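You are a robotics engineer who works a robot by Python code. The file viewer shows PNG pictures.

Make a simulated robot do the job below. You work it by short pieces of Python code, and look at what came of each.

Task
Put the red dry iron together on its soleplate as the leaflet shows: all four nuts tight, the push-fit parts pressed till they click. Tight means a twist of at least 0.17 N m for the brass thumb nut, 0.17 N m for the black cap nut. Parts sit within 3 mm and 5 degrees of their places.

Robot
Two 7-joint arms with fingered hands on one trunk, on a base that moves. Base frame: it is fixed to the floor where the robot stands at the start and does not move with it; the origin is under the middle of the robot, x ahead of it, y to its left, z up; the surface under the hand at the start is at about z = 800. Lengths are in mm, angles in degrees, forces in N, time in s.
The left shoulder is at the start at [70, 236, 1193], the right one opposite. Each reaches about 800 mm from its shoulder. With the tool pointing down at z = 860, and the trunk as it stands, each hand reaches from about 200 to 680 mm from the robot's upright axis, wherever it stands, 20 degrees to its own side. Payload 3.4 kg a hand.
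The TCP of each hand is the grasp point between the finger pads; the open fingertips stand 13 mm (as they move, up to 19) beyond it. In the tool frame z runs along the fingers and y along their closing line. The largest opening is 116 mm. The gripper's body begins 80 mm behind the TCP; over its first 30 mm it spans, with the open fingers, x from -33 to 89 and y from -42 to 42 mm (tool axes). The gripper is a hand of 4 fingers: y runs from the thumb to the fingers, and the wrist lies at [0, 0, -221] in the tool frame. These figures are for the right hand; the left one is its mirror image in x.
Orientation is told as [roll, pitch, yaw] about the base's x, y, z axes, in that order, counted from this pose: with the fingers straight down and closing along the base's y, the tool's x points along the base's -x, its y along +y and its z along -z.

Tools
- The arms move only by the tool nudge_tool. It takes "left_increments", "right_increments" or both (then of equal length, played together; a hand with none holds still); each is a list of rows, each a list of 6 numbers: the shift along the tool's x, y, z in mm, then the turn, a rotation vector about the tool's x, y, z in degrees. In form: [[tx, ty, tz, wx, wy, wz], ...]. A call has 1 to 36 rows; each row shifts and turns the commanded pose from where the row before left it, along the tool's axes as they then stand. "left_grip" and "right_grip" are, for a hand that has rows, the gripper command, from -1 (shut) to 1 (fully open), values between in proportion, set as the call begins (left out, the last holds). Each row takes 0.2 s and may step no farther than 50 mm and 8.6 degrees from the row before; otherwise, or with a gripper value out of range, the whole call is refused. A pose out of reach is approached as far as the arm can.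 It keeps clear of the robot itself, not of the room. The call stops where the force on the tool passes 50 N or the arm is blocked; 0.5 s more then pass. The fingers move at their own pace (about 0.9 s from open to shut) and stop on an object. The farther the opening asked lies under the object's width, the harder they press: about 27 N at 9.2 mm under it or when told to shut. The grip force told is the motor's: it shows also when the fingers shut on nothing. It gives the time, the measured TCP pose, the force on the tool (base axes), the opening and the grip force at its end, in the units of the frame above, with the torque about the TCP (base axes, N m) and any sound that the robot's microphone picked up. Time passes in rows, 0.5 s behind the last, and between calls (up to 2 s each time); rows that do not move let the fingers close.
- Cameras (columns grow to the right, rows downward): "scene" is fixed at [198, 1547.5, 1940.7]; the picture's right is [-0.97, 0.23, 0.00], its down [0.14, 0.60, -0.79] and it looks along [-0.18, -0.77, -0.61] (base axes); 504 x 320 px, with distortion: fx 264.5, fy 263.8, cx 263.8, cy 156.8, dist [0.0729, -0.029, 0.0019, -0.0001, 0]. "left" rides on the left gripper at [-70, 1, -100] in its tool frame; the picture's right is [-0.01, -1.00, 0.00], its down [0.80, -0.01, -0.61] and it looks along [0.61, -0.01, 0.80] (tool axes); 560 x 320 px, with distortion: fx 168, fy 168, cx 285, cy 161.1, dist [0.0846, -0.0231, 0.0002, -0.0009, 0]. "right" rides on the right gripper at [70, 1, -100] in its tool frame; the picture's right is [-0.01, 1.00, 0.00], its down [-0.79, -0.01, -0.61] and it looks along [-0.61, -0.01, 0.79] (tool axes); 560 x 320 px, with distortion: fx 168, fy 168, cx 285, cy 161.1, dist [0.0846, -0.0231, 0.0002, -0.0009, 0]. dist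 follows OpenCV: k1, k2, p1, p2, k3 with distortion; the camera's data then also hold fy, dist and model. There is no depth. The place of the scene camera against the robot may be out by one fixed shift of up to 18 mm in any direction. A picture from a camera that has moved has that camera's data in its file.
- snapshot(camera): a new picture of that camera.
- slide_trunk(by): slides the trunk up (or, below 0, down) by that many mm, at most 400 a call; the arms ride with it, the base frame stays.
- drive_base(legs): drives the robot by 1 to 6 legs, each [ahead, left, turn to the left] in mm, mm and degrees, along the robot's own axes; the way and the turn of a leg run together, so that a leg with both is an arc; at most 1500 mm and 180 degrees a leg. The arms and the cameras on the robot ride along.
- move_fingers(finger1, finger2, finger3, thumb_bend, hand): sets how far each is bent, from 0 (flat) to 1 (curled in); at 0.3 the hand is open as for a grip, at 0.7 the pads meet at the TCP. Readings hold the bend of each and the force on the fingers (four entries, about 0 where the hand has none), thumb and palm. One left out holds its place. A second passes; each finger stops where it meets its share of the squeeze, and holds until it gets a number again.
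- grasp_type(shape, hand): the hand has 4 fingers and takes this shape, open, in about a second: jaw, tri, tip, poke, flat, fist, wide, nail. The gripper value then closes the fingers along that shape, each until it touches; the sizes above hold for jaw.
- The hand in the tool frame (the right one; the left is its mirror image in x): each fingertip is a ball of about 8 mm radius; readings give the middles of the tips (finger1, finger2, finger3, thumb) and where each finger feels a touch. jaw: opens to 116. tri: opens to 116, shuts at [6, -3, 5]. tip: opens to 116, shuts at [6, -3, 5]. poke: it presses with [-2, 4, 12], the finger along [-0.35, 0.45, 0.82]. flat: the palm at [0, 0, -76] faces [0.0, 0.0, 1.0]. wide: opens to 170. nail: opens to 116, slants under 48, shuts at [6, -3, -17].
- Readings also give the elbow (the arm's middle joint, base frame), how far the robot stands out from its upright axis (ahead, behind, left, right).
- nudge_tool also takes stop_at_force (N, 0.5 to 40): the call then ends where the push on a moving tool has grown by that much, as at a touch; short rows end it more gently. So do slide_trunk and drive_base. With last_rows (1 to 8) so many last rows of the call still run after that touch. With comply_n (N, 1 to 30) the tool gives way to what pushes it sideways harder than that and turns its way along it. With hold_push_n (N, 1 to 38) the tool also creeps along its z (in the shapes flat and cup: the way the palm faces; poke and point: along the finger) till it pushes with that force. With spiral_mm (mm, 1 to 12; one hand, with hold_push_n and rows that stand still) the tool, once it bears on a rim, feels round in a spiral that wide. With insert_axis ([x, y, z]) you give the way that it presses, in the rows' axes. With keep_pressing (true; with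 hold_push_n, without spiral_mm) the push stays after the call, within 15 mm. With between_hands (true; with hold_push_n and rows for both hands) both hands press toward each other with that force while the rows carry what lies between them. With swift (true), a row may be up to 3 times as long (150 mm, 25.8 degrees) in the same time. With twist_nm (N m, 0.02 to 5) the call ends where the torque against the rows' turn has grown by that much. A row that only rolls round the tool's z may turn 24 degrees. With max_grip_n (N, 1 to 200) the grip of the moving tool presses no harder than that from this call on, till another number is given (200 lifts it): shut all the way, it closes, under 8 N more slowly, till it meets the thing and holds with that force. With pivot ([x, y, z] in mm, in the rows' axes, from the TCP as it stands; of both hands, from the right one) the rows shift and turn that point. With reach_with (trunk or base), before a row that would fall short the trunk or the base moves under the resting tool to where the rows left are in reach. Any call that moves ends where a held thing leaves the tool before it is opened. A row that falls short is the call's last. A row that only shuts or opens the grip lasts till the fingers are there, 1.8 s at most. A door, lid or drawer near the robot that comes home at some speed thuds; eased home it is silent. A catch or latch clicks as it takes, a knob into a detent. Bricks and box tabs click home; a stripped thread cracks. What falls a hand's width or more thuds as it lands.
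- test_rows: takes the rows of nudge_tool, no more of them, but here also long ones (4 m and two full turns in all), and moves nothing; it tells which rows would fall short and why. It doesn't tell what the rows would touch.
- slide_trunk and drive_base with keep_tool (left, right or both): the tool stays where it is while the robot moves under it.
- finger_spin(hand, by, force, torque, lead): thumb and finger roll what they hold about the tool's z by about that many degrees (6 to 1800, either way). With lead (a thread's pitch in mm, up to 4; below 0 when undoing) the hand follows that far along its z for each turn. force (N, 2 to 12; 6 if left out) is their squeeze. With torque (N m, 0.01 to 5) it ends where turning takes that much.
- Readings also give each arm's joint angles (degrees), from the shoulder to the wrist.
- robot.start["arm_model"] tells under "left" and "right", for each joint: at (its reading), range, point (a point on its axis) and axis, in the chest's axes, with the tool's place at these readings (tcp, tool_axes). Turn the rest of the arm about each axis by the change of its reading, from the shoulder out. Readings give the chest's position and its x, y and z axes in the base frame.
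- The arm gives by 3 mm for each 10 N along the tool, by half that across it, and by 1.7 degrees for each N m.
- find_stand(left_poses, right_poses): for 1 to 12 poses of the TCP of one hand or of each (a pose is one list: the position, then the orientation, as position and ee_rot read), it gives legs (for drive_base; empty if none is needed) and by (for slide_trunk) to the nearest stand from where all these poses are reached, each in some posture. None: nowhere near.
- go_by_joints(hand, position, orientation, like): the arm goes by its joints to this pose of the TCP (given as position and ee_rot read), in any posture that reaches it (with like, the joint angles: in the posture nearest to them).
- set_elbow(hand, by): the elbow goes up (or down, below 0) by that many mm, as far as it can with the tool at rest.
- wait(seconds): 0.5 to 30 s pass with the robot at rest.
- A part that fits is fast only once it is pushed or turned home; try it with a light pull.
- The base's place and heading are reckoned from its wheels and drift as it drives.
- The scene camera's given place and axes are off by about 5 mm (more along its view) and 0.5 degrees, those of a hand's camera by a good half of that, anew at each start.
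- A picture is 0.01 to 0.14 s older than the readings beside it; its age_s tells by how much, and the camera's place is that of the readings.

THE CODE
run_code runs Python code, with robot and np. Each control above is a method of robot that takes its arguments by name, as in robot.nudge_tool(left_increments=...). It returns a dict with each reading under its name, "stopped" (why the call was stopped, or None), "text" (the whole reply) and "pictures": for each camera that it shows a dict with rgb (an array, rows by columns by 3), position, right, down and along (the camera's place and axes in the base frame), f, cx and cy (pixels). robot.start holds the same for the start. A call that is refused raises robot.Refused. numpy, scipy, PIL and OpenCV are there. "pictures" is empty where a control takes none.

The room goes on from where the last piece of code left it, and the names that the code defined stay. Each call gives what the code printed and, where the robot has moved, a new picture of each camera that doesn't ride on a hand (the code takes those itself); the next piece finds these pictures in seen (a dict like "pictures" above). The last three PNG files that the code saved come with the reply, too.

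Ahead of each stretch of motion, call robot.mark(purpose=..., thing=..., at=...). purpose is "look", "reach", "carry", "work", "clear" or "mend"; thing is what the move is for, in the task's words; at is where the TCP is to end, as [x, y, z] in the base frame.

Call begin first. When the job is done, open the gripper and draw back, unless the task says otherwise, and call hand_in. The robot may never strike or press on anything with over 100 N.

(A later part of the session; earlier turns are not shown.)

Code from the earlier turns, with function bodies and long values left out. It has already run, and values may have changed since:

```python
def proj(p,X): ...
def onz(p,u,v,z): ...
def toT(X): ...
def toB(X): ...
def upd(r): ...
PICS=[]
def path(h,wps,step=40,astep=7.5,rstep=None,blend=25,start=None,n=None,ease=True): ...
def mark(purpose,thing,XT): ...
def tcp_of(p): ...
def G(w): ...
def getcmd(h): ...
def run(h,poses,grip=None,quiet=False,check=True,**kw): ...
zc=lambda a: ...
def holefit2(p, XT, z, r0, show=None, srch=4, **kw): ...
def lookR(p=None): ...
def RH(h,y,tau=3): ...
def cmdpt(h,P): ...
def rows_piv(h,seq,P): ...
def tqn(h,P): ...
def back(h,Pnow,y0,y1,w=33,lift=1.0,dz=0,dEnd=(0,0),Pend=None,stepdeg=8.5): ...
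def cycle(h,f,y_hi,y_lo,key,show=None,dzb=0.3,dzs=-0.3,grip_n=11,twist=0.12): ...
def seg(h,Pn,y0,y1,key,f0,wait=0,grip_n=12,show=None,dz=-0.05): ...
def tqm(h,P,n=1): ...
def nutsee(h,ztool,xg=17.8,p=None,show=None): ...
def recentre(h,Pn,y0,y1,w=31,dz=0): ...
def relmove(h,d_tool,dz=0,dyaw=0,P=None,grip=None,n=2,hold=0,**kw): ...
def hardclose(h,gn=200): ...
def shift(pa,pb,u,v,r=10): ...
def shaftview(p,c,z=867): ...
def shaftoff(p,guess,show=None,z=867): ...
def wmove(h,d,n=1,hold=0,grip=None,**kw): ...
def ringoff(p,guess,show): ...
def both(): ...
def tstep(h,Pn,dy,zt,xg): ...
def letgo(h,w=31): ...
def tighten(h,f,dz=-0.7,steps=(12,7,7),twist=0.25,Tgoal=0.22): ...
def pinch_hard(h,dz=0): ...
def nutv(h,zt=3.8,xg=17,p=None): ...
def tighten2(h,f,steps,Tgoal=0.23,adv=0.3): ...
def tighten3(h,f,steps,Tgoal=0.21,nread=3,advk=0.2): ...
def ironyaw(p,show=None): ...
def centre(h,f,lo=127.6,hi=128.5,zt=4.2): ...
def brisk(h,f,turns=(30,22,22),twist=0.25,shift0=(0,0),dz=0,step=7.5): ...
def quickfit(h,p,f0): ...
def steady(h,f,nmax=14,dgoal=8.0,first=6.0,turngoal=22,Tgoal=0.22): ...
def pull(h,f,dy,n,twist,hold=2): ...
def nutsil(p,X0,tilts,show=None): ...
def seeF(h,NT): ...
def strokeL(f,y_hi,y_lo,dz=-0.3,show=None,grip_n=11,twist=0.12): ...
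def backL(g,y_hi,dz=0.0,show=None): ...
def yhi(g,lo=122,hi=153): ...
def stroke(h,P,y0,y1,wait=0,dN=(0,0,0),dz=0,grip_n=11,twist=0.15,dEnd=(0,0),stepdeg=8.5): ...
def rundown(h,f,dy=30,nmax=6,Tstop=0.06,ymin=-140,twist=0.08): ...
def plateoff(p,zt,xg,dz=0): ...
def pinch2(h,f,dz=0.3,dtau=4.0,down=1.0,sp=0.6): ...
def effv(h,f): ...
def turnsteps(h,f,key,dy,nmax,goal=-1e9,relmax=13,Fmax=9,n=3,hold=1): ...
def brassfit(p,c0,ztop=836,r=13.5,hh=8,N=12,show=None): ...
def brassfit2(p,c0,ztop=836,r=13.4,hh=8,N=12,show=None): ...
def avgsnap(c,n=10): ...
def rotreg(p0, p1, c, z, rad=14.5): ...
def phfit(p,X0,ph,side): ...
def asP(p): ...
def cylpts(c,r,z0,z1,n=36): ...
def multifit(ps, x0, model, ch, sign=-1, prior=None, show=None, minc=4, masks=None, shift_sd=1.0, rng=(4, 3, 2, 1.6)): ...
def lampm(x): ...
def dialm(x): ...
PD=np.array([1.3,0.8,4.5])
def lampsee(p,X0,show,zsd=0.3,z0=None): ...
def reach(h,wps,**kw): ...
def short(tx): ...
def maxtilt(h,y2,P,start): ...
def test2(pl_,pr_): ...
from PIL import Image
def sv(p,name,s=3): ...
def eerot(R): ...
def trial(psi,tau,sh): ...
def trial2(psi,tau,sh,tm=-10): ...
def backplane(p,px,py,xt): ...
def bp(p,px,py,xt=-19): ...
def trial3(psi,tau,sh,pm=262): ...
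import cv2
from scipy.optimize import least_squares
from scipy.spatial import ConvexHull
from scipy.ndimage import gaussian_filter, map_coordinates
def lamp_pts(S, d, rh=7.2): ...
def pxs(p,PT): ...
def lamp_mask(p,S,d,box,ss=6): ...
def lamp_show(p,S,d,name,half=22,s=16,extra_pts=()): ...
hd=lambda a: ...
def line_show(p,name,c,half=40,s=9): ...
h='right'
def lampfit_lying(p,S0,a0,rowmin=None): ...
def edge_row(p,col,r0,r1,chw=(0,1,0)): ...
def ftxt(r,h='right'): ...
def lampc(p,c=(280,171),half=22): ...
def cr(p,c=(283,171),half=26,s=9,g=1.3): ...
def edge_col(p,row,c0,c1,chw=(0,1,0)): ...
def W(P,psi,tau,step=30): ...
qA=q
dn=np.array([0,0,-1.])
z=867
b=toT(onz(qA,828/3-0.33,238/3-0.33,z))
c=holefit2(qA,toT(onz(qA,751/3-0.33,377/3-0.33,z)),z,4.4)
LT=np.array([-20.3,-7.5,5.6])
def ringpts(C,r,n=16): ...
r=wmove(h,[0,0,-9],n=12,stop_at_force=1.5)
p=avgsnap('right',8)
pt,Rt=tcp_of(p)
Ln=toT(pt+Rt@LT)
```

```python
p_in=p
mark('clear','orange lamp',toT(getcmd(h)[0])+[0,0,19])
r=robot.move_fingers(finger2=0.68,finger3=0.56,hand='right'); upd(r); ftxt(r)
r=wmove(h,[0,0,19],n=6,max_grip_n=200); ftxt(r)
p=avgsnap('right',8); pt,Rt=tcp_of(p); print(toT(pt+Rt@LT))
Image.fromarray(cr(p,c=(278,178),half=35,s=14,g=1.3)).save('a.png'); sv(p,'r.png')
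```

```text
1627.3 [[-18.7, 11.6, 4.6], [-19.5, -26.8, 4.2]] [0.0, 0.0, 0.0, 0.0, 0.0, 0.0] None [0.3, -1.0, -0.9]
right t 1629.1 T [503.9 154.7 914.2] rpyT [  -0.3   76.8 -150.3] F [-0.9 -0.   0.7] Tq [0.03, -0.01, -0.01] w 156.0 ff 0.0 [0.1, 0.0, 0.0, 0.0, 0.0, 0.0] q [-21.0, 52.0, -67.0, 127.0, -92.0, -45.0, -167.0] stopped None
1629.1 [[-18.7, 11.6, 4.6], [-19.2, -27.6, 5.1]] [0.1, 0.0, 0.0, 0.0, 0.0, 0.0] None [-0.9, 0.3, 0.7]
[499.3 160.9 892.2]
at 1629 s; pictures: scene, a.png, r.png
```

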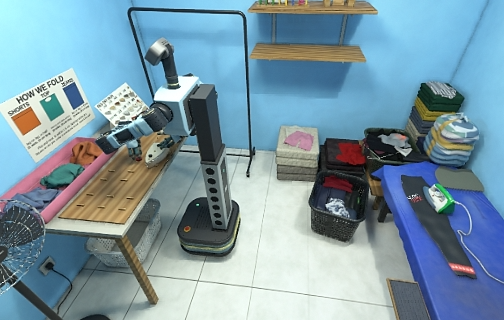

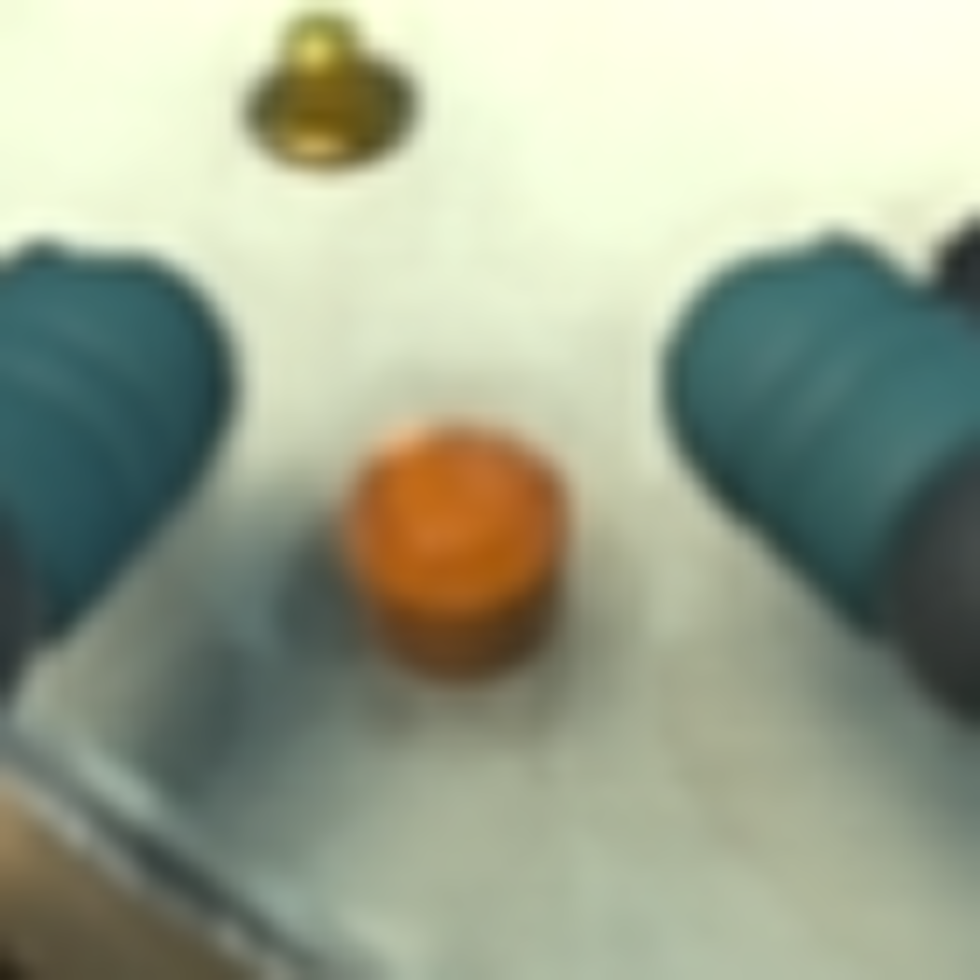

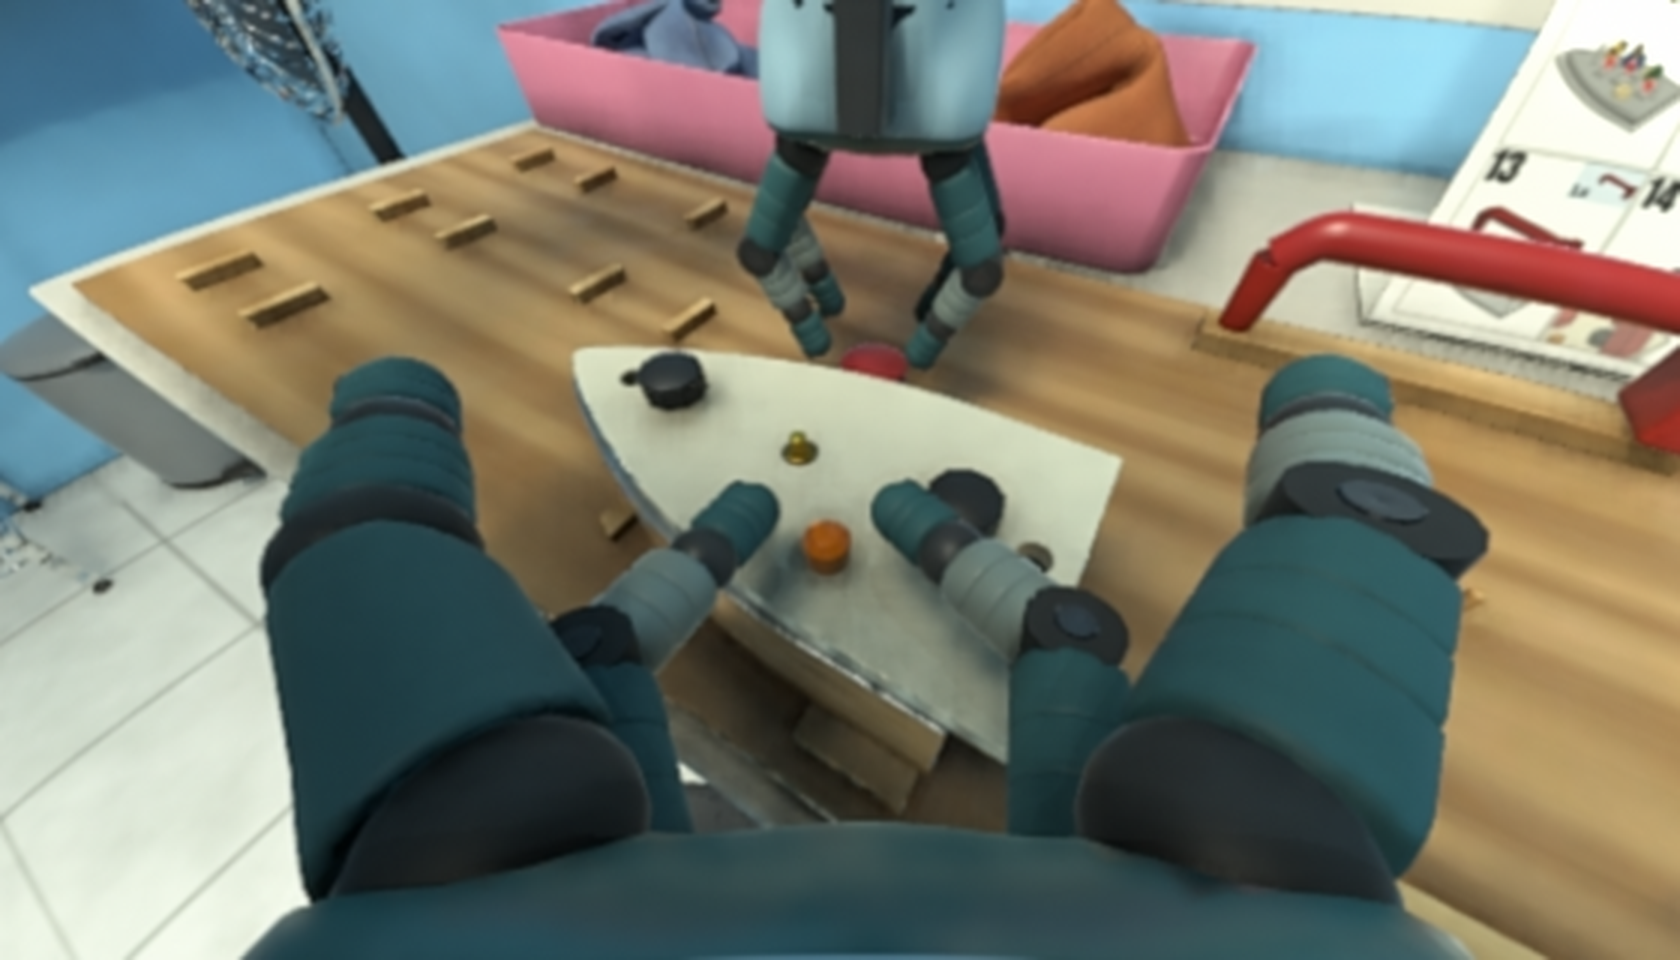

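```python
for z in (878,880,882): print(z,toT(onz(p,275.0,178.0,z)))
F2=np.array([-20.3,12.7,4.6]); Fn=toT(pt+Rt@F2); print(Fn)
Lt=toT(onz(p,275.0,178.0,880))
d=Lt-Fn; d[2]=0; print(d)
pc,Rc=getcmd(h); X0=toT(pc)
mark('work','orange lamp',X0+d+[0,0,-6])
r=run(h,path(h,[(X0+d*0.5+[0,0,2],Rc,6),(X0+d+[0,0,1.5],Rc,6)],n=5,blend=3))
r=wmove(h,[0,0,-9],n=9,stop_at_force=2.5); ftxt(r)
q=avgsnap('right',4); pt2,Rt2=tcp_of(q); print(toT(pt2+Rt2@F2))
Image.fromarray(cr(q,c=(298,178),half=35,s=14,g=1.3)).save('a.png')
```

```text
878 [500.2 163.1 878. ]
880 [499.2 162.3 880. ]
882 [498.1 161.5 882. ]
[508.5 142.9 892.4]
[-9.4 19.4  0. ]
right t 1630.5 T [492.9 172.8 914.3] rpyT [   0.6   77.3 -149.5] F [0.2 0.8 0.6] Tq [-0.01, -0.01, 0.01] w 156.0 ff 0.1 [0.1, 0.0, 0.0, 0.1, 0.1, 0.1] q [-21.0, 48.0, -68.0, 125.0, -93.0, -46.0, -170.0] stopped None
right t 1632.8 T [492.7 173.3 907.5] rpyT [   0.5   77.3 -149.6] F [-0.3  0.1  1.1] Tq [-0.01, 0.01, 0.02] w 156.0 ff 0.5 [0.0, 1.3, 0.0, 0.0, 0.0, 0.1] q [-21.0, 48.0, -68.0, 124.0, -94.0, -46.0, -168.0] stopped None
1632.8 [[-18.7, 11.6, 4.6], [-19.2, -27.6, 5.1]] [0.0, 1.3, 0.0, 0.0, 0.0, 0.1] [None, [-24.4, 10.7, 5.9], None, None] [-0.2, 0.2, 1.1]
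[498.7 162.3 886.5]
at 1633 s; pictures: scene, a.png
```

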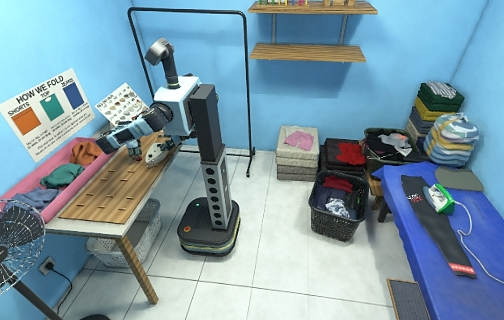

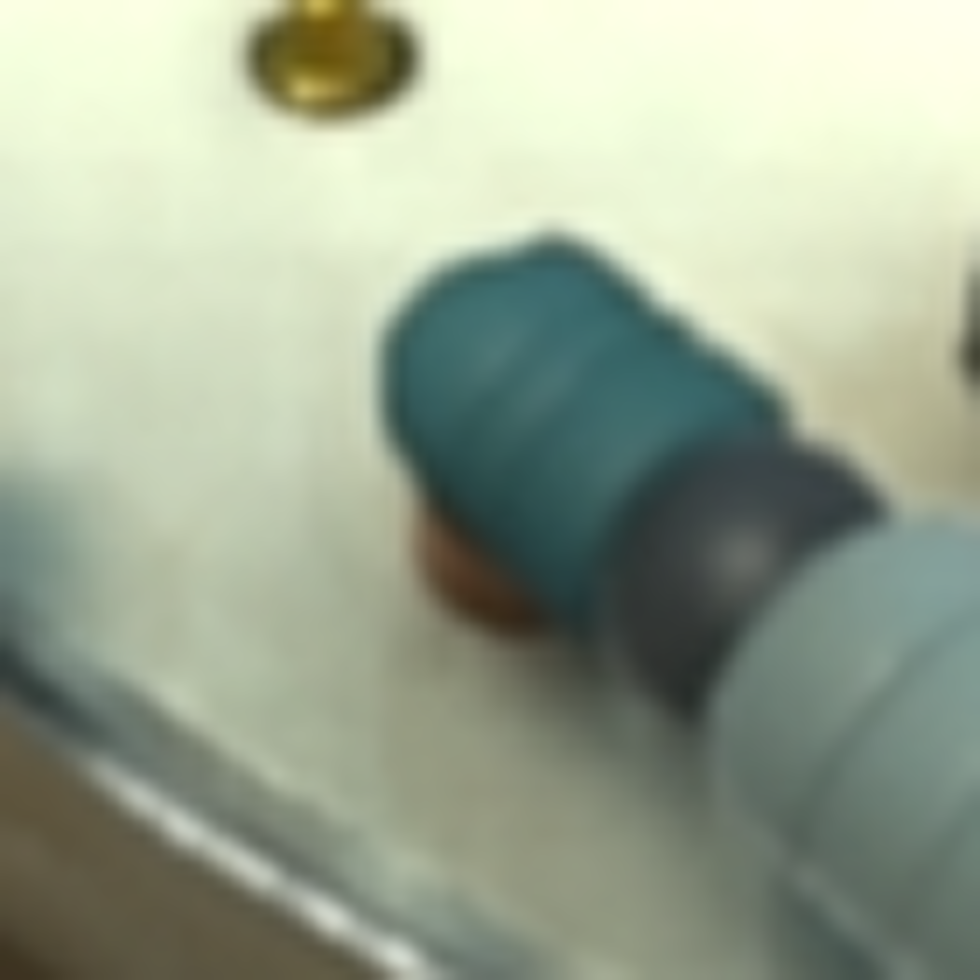

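```python
r=wmove(h,[0,0,-8],n=12,stop_at_force=17); ftxt(r); print(r.get('heard'))
q=avgsnap('right',3); pt2,Rt2=tcp_of(q); print(toT(pt2+Rt2@F2))
Image.fromarray(cr(q,c=(298,178),half=35,s=14,g=1.3)).save('a.png')
```

```text
right t 1635.5 T [493.9 173.3 905.4] rpyT [   1.9   77.3 -148.1] F [-0.7  1.5  5.5] Tq [-0.01, -0.0, 0.02] w 156.0 ff 2.7 [0.1, 5.4, 0.0, 0.0, 0.0, 0.0] q [-21.0, 48.0, -68.0, 123.0, -94.0, -46.0, -168.0] stopped stopped in row 11 (right hand): the force on the tool changed by as much as was asked; the commanded pose now lies on the row's line, as far along as the tool got
  | heard: snap
1635.5 [[-19.0, 11.3, 3.6], [-19.2, -27.6, 5.1]] [0.1, 5.4, 0.0, 0.0, 0.0, 0.0] [None, [-23.9, 10.8, 4.6], None, None] [-0.1, 1.6, 5.5]
snap
[498.5 162.6 884.1]
at 1636 s; pictures: scene, a.png
```

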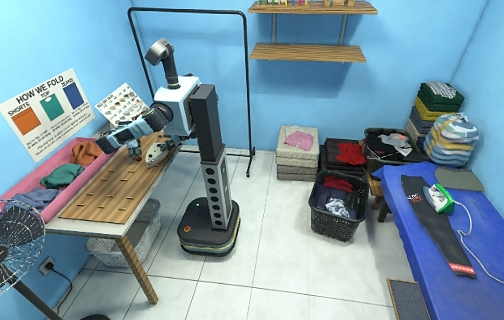

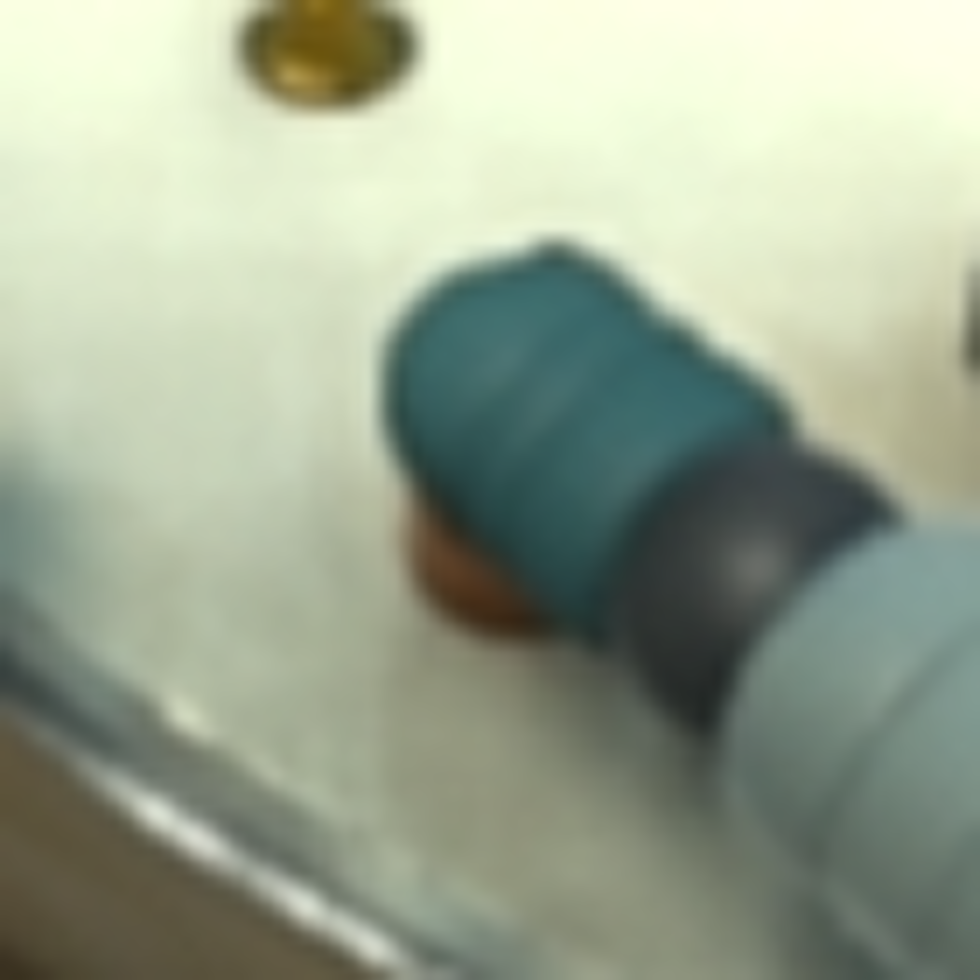

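```python
pc,Rc=getcmd(h); X0=toT(pc)
mark('clear','orange lamp',X0+[0,0,24])
r=wmove(h,[0,0,24],n=4)
q=avgsnap('right',6); q_lamp=q
Image.fromarray(cr(q,c=(298,184),half=35,s=14,g=1.3)).save('a.png')
def W0(X,psi,tau,step=35): return (np.array(X,float),RH('right',psi,tau),step)
wC=[W0((505,150,945),260,-62),W0((560,90,960),265,-15),W0((700,20,965),270,0),W0((771,-10,950),270,0)]
print(reach(h,wC,astep=8))
```

```text
right t 1637.0 T [492.9 171.3 928.4] rpyT [   1.1   77.2 -148.9] F [-0.5 -0.3  0.1] Tq [-0.02, -0.02, 0.0] w 156.0 ff 0.1 [0.0, 0.0, 0.0, 0.0, 0.0, 0.1] q [-24.0, 49.0, -66.0, 129.0, -92.0, -44.0, -172.0] stopped None
(20, 'every row is in reach')
at 1637 s; pictures: scene, a.png
```

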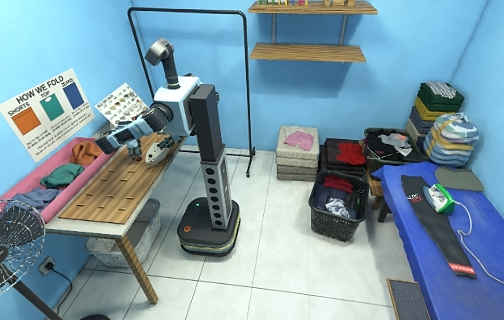

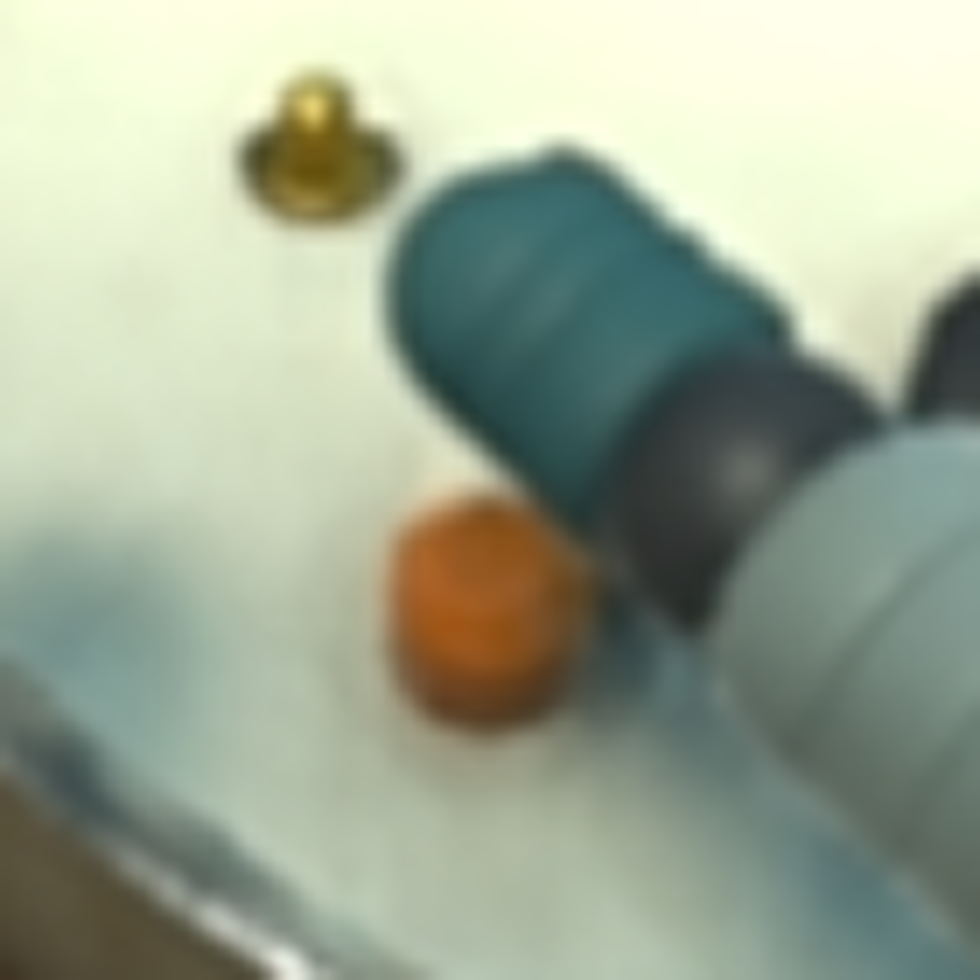

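```python
mark('reach','red handle',wC[-1][0])
r=run(h,path(h,wC,astep=7.5),grip=G(50)); print(r['right_fingertips'],r['right_shape'])
pr=avgsnap('right',6); sv(pr,'r.png'); pl=avgsnap('left',8); sv(pl,'l.png')
```

```text
right t 1641.9 T [772.1  -9.6 949.2] rpyT [ -0.3   0.1 -89.9] F [-0.2 -0.2  0. ] Tq [-0.01, 0.02, -0.02] w 50.3 ff 0.0 [0.1, 0.1, 0.0, 0.0, 0.0, 0.0] q [54.0, 36.0, -54.0, 83.0, -120.0, 98.0, -144.0] stopped None
[[18.9, 32.8, 4.1], [-19.1, 33.2, 5.1], [-19.7, -32.9, 4.8], [19.5, -33.2, 3.7]] tip
at 1642 s; pictures: scene, r.png, l.png
```

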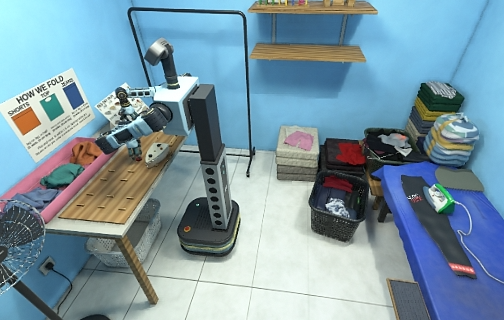

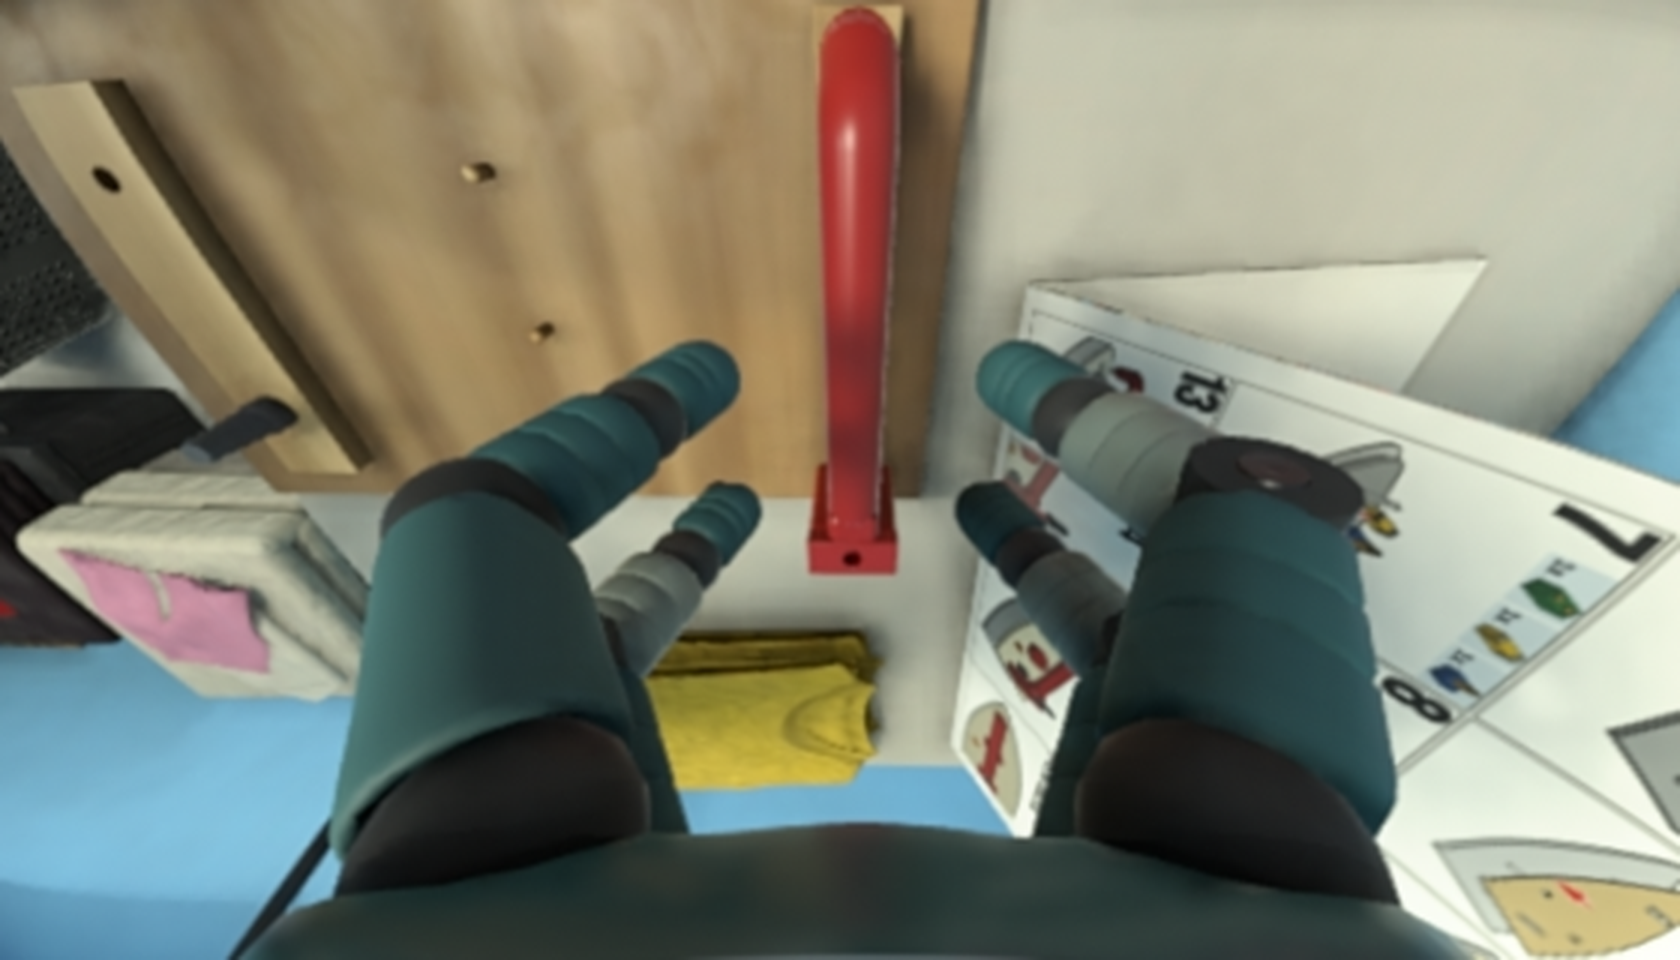

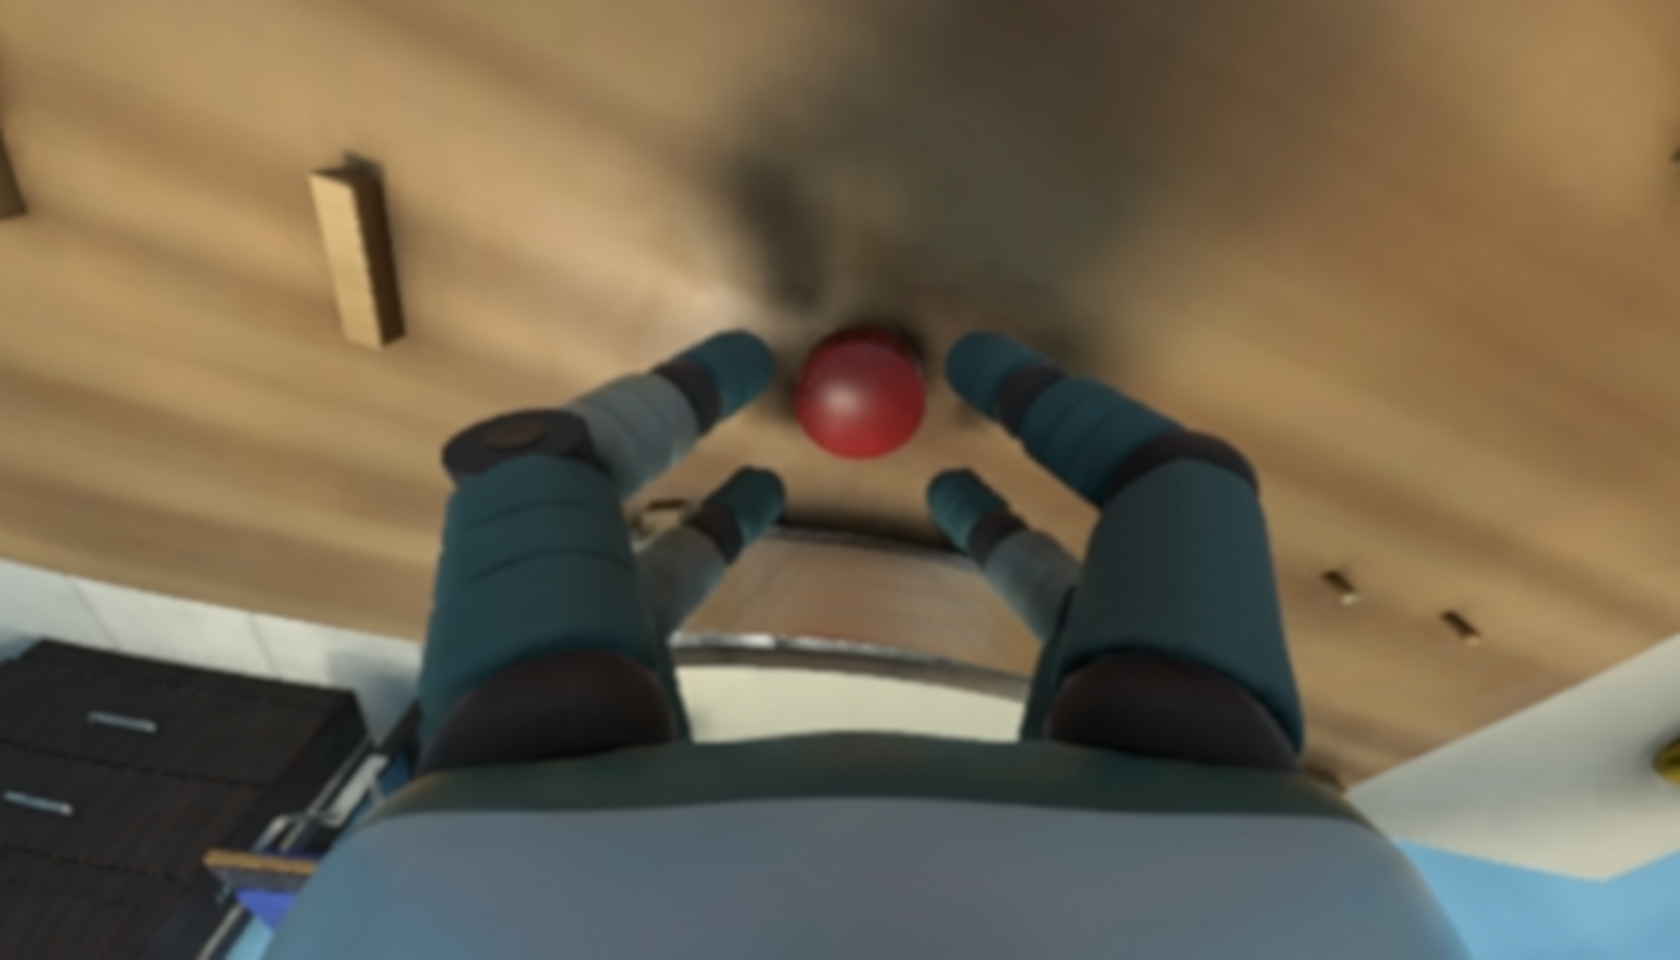

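```python
DL=np.array([643,226,818.])
cands=[]
for i,p in enumerate(PICS):
    if p.get('cam') not in ('left','right'): continue
    C=toT(np.array(p['position'])); d=DL-C; dist=np.linalg.norm(d)
    el=np.degrees(np.arcsin(-d[2]/dist))
    try: uv=proj(p,toB(DL))
    except Exception: continue
    if np.dot(toB(DL)-np.array(p['position']),np.array(p['along']))<30: continue
    if 15<uv[0]<545 and 15<uv[1]<240 and dist<330:
        x,y=int(uv[0]),int(uv[1]); c=p['rgb'][y-2:y+3,x-2:x+3].astype(float).reshape(-1,3).mean(0)
        if c[0]>1.8*c[1]: cands.append((round(el),round(dist),i,p['cam'],x,y))
cands.sort(); print(cands[:40])
def crp(p,x,y,half=26,s=8,g=1.4):
    R=np.pad(p['rgb'].astype(float),((half,half),(half,half),(0,0)),mode='edge')
    im=np.clip(R[y:y+2*half,x:x+2*half]*g,0,255).astype(np.uint8)
    return cv2.resize(im,None,fx=s,fy=s,interpolation=cv2.INTER_CUBIC)
sel=cands[:8]
ims=[crp(PICS[c[2]],c[4],c[5]) for c in sel]
Image.fromarray(np.vstack([np.hstack(ims[:4]),np.hstack(ims[4:8])])).save('a.png')
```

```text
[(23, 304, 39, 'left', 345, 238), (24, 299, 36, 'left', 334, 236), (29, 229, 457, 'left', 307, 234), (34, 243, 458, 'left', 305, 216), (35, 245, 456, 'left', 305, 214), (36, 284, 470, 'left', 260, 209), (37, 226, 450, 'right', 186, 184), (37, 265, 491, 'right', 299, 197), (37, 266, 487, 'right', 300, 197), (37, 266, 489, 'right', 300, 197), (37, 267, 485, 'right', 299, 197), (37, 268, 483, 'right', 299, 197), (37, 268, 493, 'right', 301, 198), (38, 206, 214, 'right', 345, 174), (38, 271, 479, 'right', 298, 195), (38, 271, 480, 'right', 298, 195), (39, 209, 217, 'right', 345, 172), (39, 234, 449, 'right', 189, 176), (40, 197, 175, 'right', 344, 169), (40, 198, 169, 'right', 345, 168), (40, 198, 172, 'right', 345, 167), (40, 198, 178, 'right', 344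, 169), (40, 200, 193, 'right', 315, 188), (40, 204, 218, 'right', 315, 197), (40, 206, 244, 'right', 309, 198), (40, 207, 206, 'right', 309, 198), (40, 208, 224, 'right', 310, 198), (40, 208, 232, 'right', 311, 196), (40, 209, 205, 'right', 306, 197), (40, 209, 230, 'right', 296, 198), (40, 232, 447, 'right', 189, 180), (40, 233, 445, 'right', 190, 180), (41, 193, 215, 'right', 175, 145), (41, 194, 198, 'right', 331, 181), (41, 198, 222, 'right', 357, 181), (41, 199, 208, 'right', 357, 182), (41, 200, 221, 'right', 350, 183), (41, 201, 239, 'right', 354, 181), (41, 202, 228, 'right', 343, 187), (41, 202, 238, 'right', 348, 185)]
at 1642 s; pictures: a.png
```

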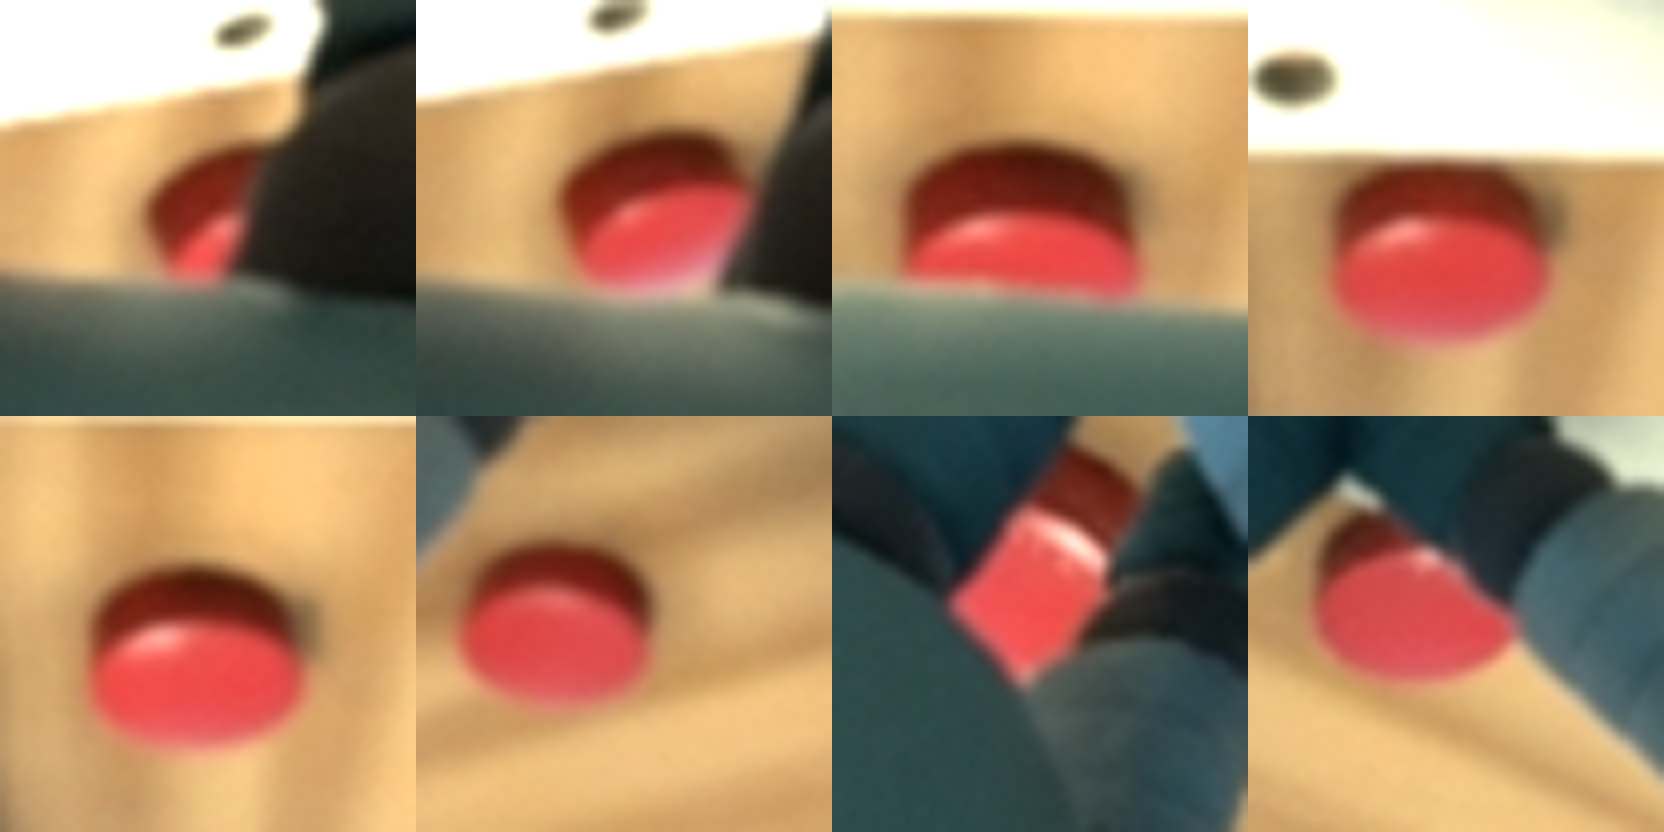

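```python
h='left'
def cylsil(p,C,r,z0,z1):
    th=np.linspace(0,2*np.pi,48,endpoint=False)
    P=np.vstack([np.c_[C[0]+r*np.cos(th),C[1]+r*np.sin(th),np.full(48,z)] for z in (z0,z1)])
    q=pxs(p,P); return q[ConvexHull(q).vertices]
def showsil(p,polys,c,half=34,s=12,g=1.4,pts=()):
    x0,y0=int(c[0]-half),int(c[1]-half)
    R=np.pad(p['rgb'].astype(float),((200,200),(200,200),(0,0)),mode='edge')
    im=np.clip(R[y0+200:y0+200+2*half,x0+200:x0+200+2*half]*g,0,255).astype(np.uint8)
    im=cv2.resize(im,None,fx=s,fy=s,interpolation=cv2.INTER_CUBIC)
    for q in polys: cv2.polylines(im,[((q-[x0,y0]+0.5)*s-0.5).astype(np.int32)],True,(0,255,255),1,cv2.LINE_AA)
    for q in pts: cv2.drawMarker(im,tuple(int(k) for k in (np.array(q)-[x0,y0]+0.5)*s-0.5),(255,255,255),cv2.MARKER_CROSS,12,1)
    return im
def redness(p):
    im=p['rgb'].astype(float); return (im[...,0]-im[...,1])/(im[...,0]+im[...,1]+20)
def silfit(p,model,x0,ch,rng=3.0,its=3,sign=-1,minc=0.05,prior=None):
    x=np.array(x0,float)
    for it in range(its):
        q=model(x); cen=q.mean(0)
        # resample
        L=np.r_[0,np.cumsum(np.linalg.norm(np.diff(np.r_[q,q[:1]],axis=0),axis=1))]; s_=np.linspace(0,L[-1],70,endpoint=False)
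        Q=np.c_[np.interp(s_,L,np.r_[q[:,0],q[0,0]]),np.interp(s_,L,np.r_[q[:,1],q[0,1]])]
        Tn=np.roll(Q,-1,0)-np.roll(Q,1,0); N=np.c_[Tn[:,1],-Tn[:,0]]; N/=np.linalg.norm(N,axis=1)[:,None]; N*=np.sign(np.sum(N*(Q-cen),1))[:,None]
        t=np.arange(-rng,rng+.01,0.25); E=[]
        for a,n in zip(Q,N):
            v=map_coordinates(ch,[a[1]+t*n[1],a[0]+t*n[0]],order=1); g=sign*np.gradient(gaussian_filter(v,2),0.25); k=np.argmax(g)
            if 0<k<len(t)-1 and g[k]>minc: E.append(a+t[k]*n)
        E=np.array(E)
        def res(x):
            q=model(x).astype(np.float32); r_=np.array([cv2.pointPolygonTest(q,(float(e[0]),float(e[1])),True) for e in E])
            return np.r_[r_,prior(x)] if prior else r_
        x=least_squares(res,x,loss='soft_l1',f_scale=0.4,diff_step=None,x_scale=1.0,jac=lambda x:np.array([(res(x+d)-res(x-d))/0.2 for d in np.eye(len(x))*0.1]).T).x
    return x,E
pt,Rt=tcp_of(pl); print('PD',toT(pt+Rt@PD))
x,E=silfit(pl,lambda x:cylsil(pl,x,x[2],812,x[3]),[643,226,18.5,823.5],redness(pl),minc=0.02); print(x,len(E))
Image.fromarray(showsil(pl,[cylsil(pl,x,x[2],812,x[3])],(287,131),pts=E)).save('a.png')
```

```text
PD [642.9 226.  847.7]
[644.4 225.2  18.3 823.3] 70
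at 1642 s; pictures: a.png
```

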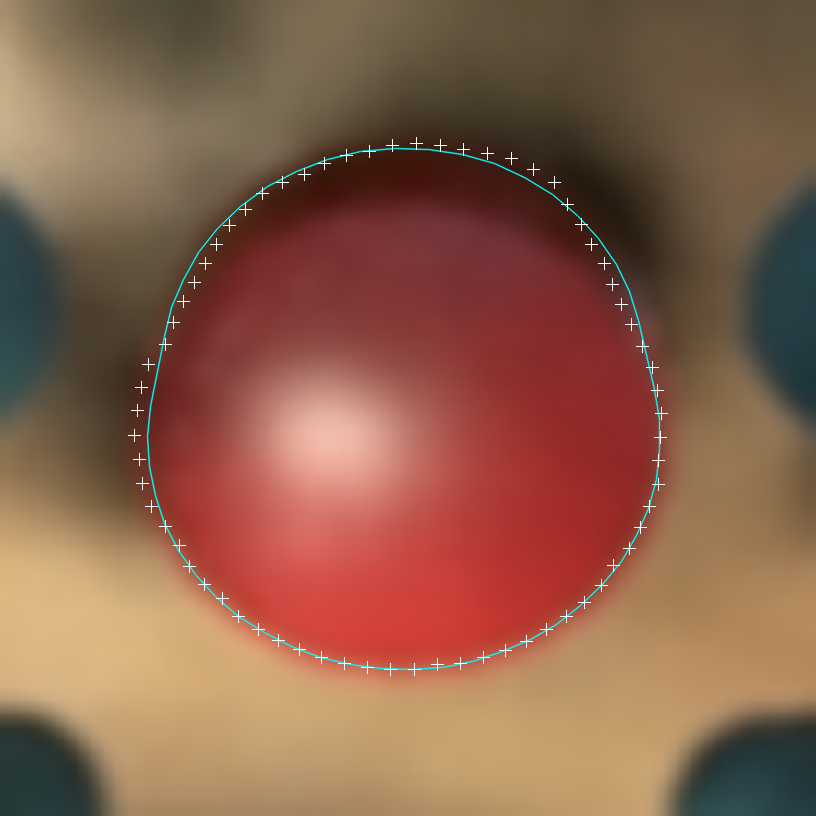

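```python
def ftl(r,h='left'): print(r['clock'],r[h+'_fingertips'],r[h+'_finger forces'],r.get(h+'_touch'),r[h+'_force'])
X0=toT(getcmd(h)[0]); mark('reach','red dial',X0+[1.4,-0.8,-25.5])
r=wmove(h,[1.4,-0.8,-21],n=4)
r=wmove(h,[0,0,-8],n=8,stop_at_force=2); ftl(r)
p=avgsnap('left',6); pt,Rt=tcp_of(p); Pn=toT(pt+Rt@PD); print('PD',Pn)
zb=Pn[2]-9.6
x,E=silfit(p,lambda x:cylsil(p,x,x[2],zb,zb+x[3]),[Pn[0],Pn[1],18.4,11.4],redness(p),minc=0.02); print(x,len(E))
Image.fromarray(showsil(p,[cylsil(p,x,x[2],zb,zb+x[3])],(286,146),half=50,s=9,pts=E)).save('a.png')
```

```text
left t 1643.1 T [646.4 226.2 831.5] rpyT [ 0.2 -0.1 19.8] F [ 0.5 -0.5 -0.6] Tq [0.0, -0.01, 0.0] w 36.8 ff 0.1 [0.1, 0.1, 0.0, 0.0, 0.1, 0.1] q [64.0, 17.0, -97.0, 88.0, -116.0, 75.0, 6.0] stopped None
left t 1645.0 T [646.8 224.9 826. ] rpyT [ 0.2 -0.2 19.8] F [ 0.   0.9 -0.3] Tq [0.0, -0.01, 0.0] w 38.4 ff 0.0 [0.1, 0.1, 0.0, 0.0, 0.0, 0.1] q [63.0, 16.0, -97.0, 87.0, -116.0, 75.0, 6.0] stopped stopped in row 7 (left hand): the force on the tool changed by as much as was asked; the commanded pose now lies on the row's line, as far along as the tool got
1645.0 [[-19.2, 26.1, 5.1], [19.2, 27.4, 4.8], [19.4, -26.8, 5.4], [-17.6, -27.4, 4.0]] [0.1, 0.1, 0.0, 0.0, 0.0, 0.1] None [0.3, 0.8, -0.3]
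PD [646.6 225.1 823.2]
[646.8 226.2  17.9  11.9] 70
at 1645 s; pictures: scene, a.png
```

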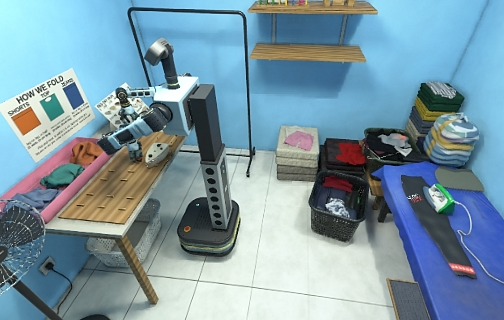

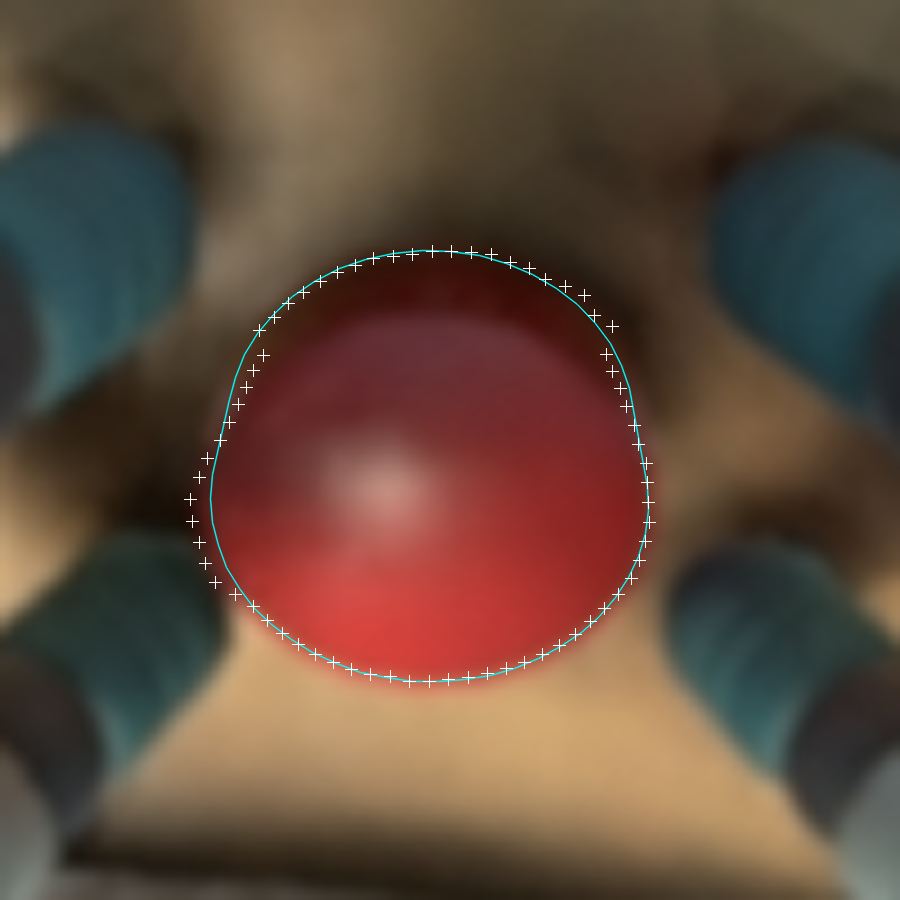

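```python
r=wmove(h,[0,0,0],n=1,hold=7,grip=-1,max_grip_n=8); ftl(r)
p=avgsnap('left',6); pt,Rt=tcp_of(p); Pn=toT(pt+Rt@PD); print('PD',Pn)
zb=Pn[2]-9.8
x,E=silfit(p,lambda x:cylsil(p,x,x[2],zb,zb+x[3]),[Pn[0],Pn[1],18.4,11.4],redness(p),minc=0.02); print(x,len(E))
Image.fromarray(showsil(p,[cylsil(p,x,x[2],zb,zb+x[3])],(286,146),half=50,s=9,pts=E)).save('a.png')
```

```text
left t 1647.3 T [646.3 225.2 825.7] rpyT [ 0.2 -0.2 19.8] F [-0.9 -0.1 -0.4] Tq [0.03, 0.0, 0.01] w 13.8 ff 5.6 [3.4, 4.6, 6.1, 0.1, 2.7, 0.0] q [63.0, 16.0, -98.0, 87.0, -116.0, 75.0, 6.0] stopped None
1647.3 [[-19.3, 9.7, 2.8], [18.9, 19.8, 5.1], [19.4, -19.0, 4.8], [-18.9, -10.4, 2.3]] [3.4, 4.6, 6.1, 0.1, 2.7, 0.0] [[-14.1, 6.7, 3.0], [14.3, 15.0, 4.1], [15.1, -15.3, 4.4], [-13.3, -8.3, 4.4]] [-0.9, 0.2, -0.4]
PD [646.3 225.3 822.9]
[639.8 222.5  20.3  -0. ] 70
at 1647 s; pictures: scene, a.png
```

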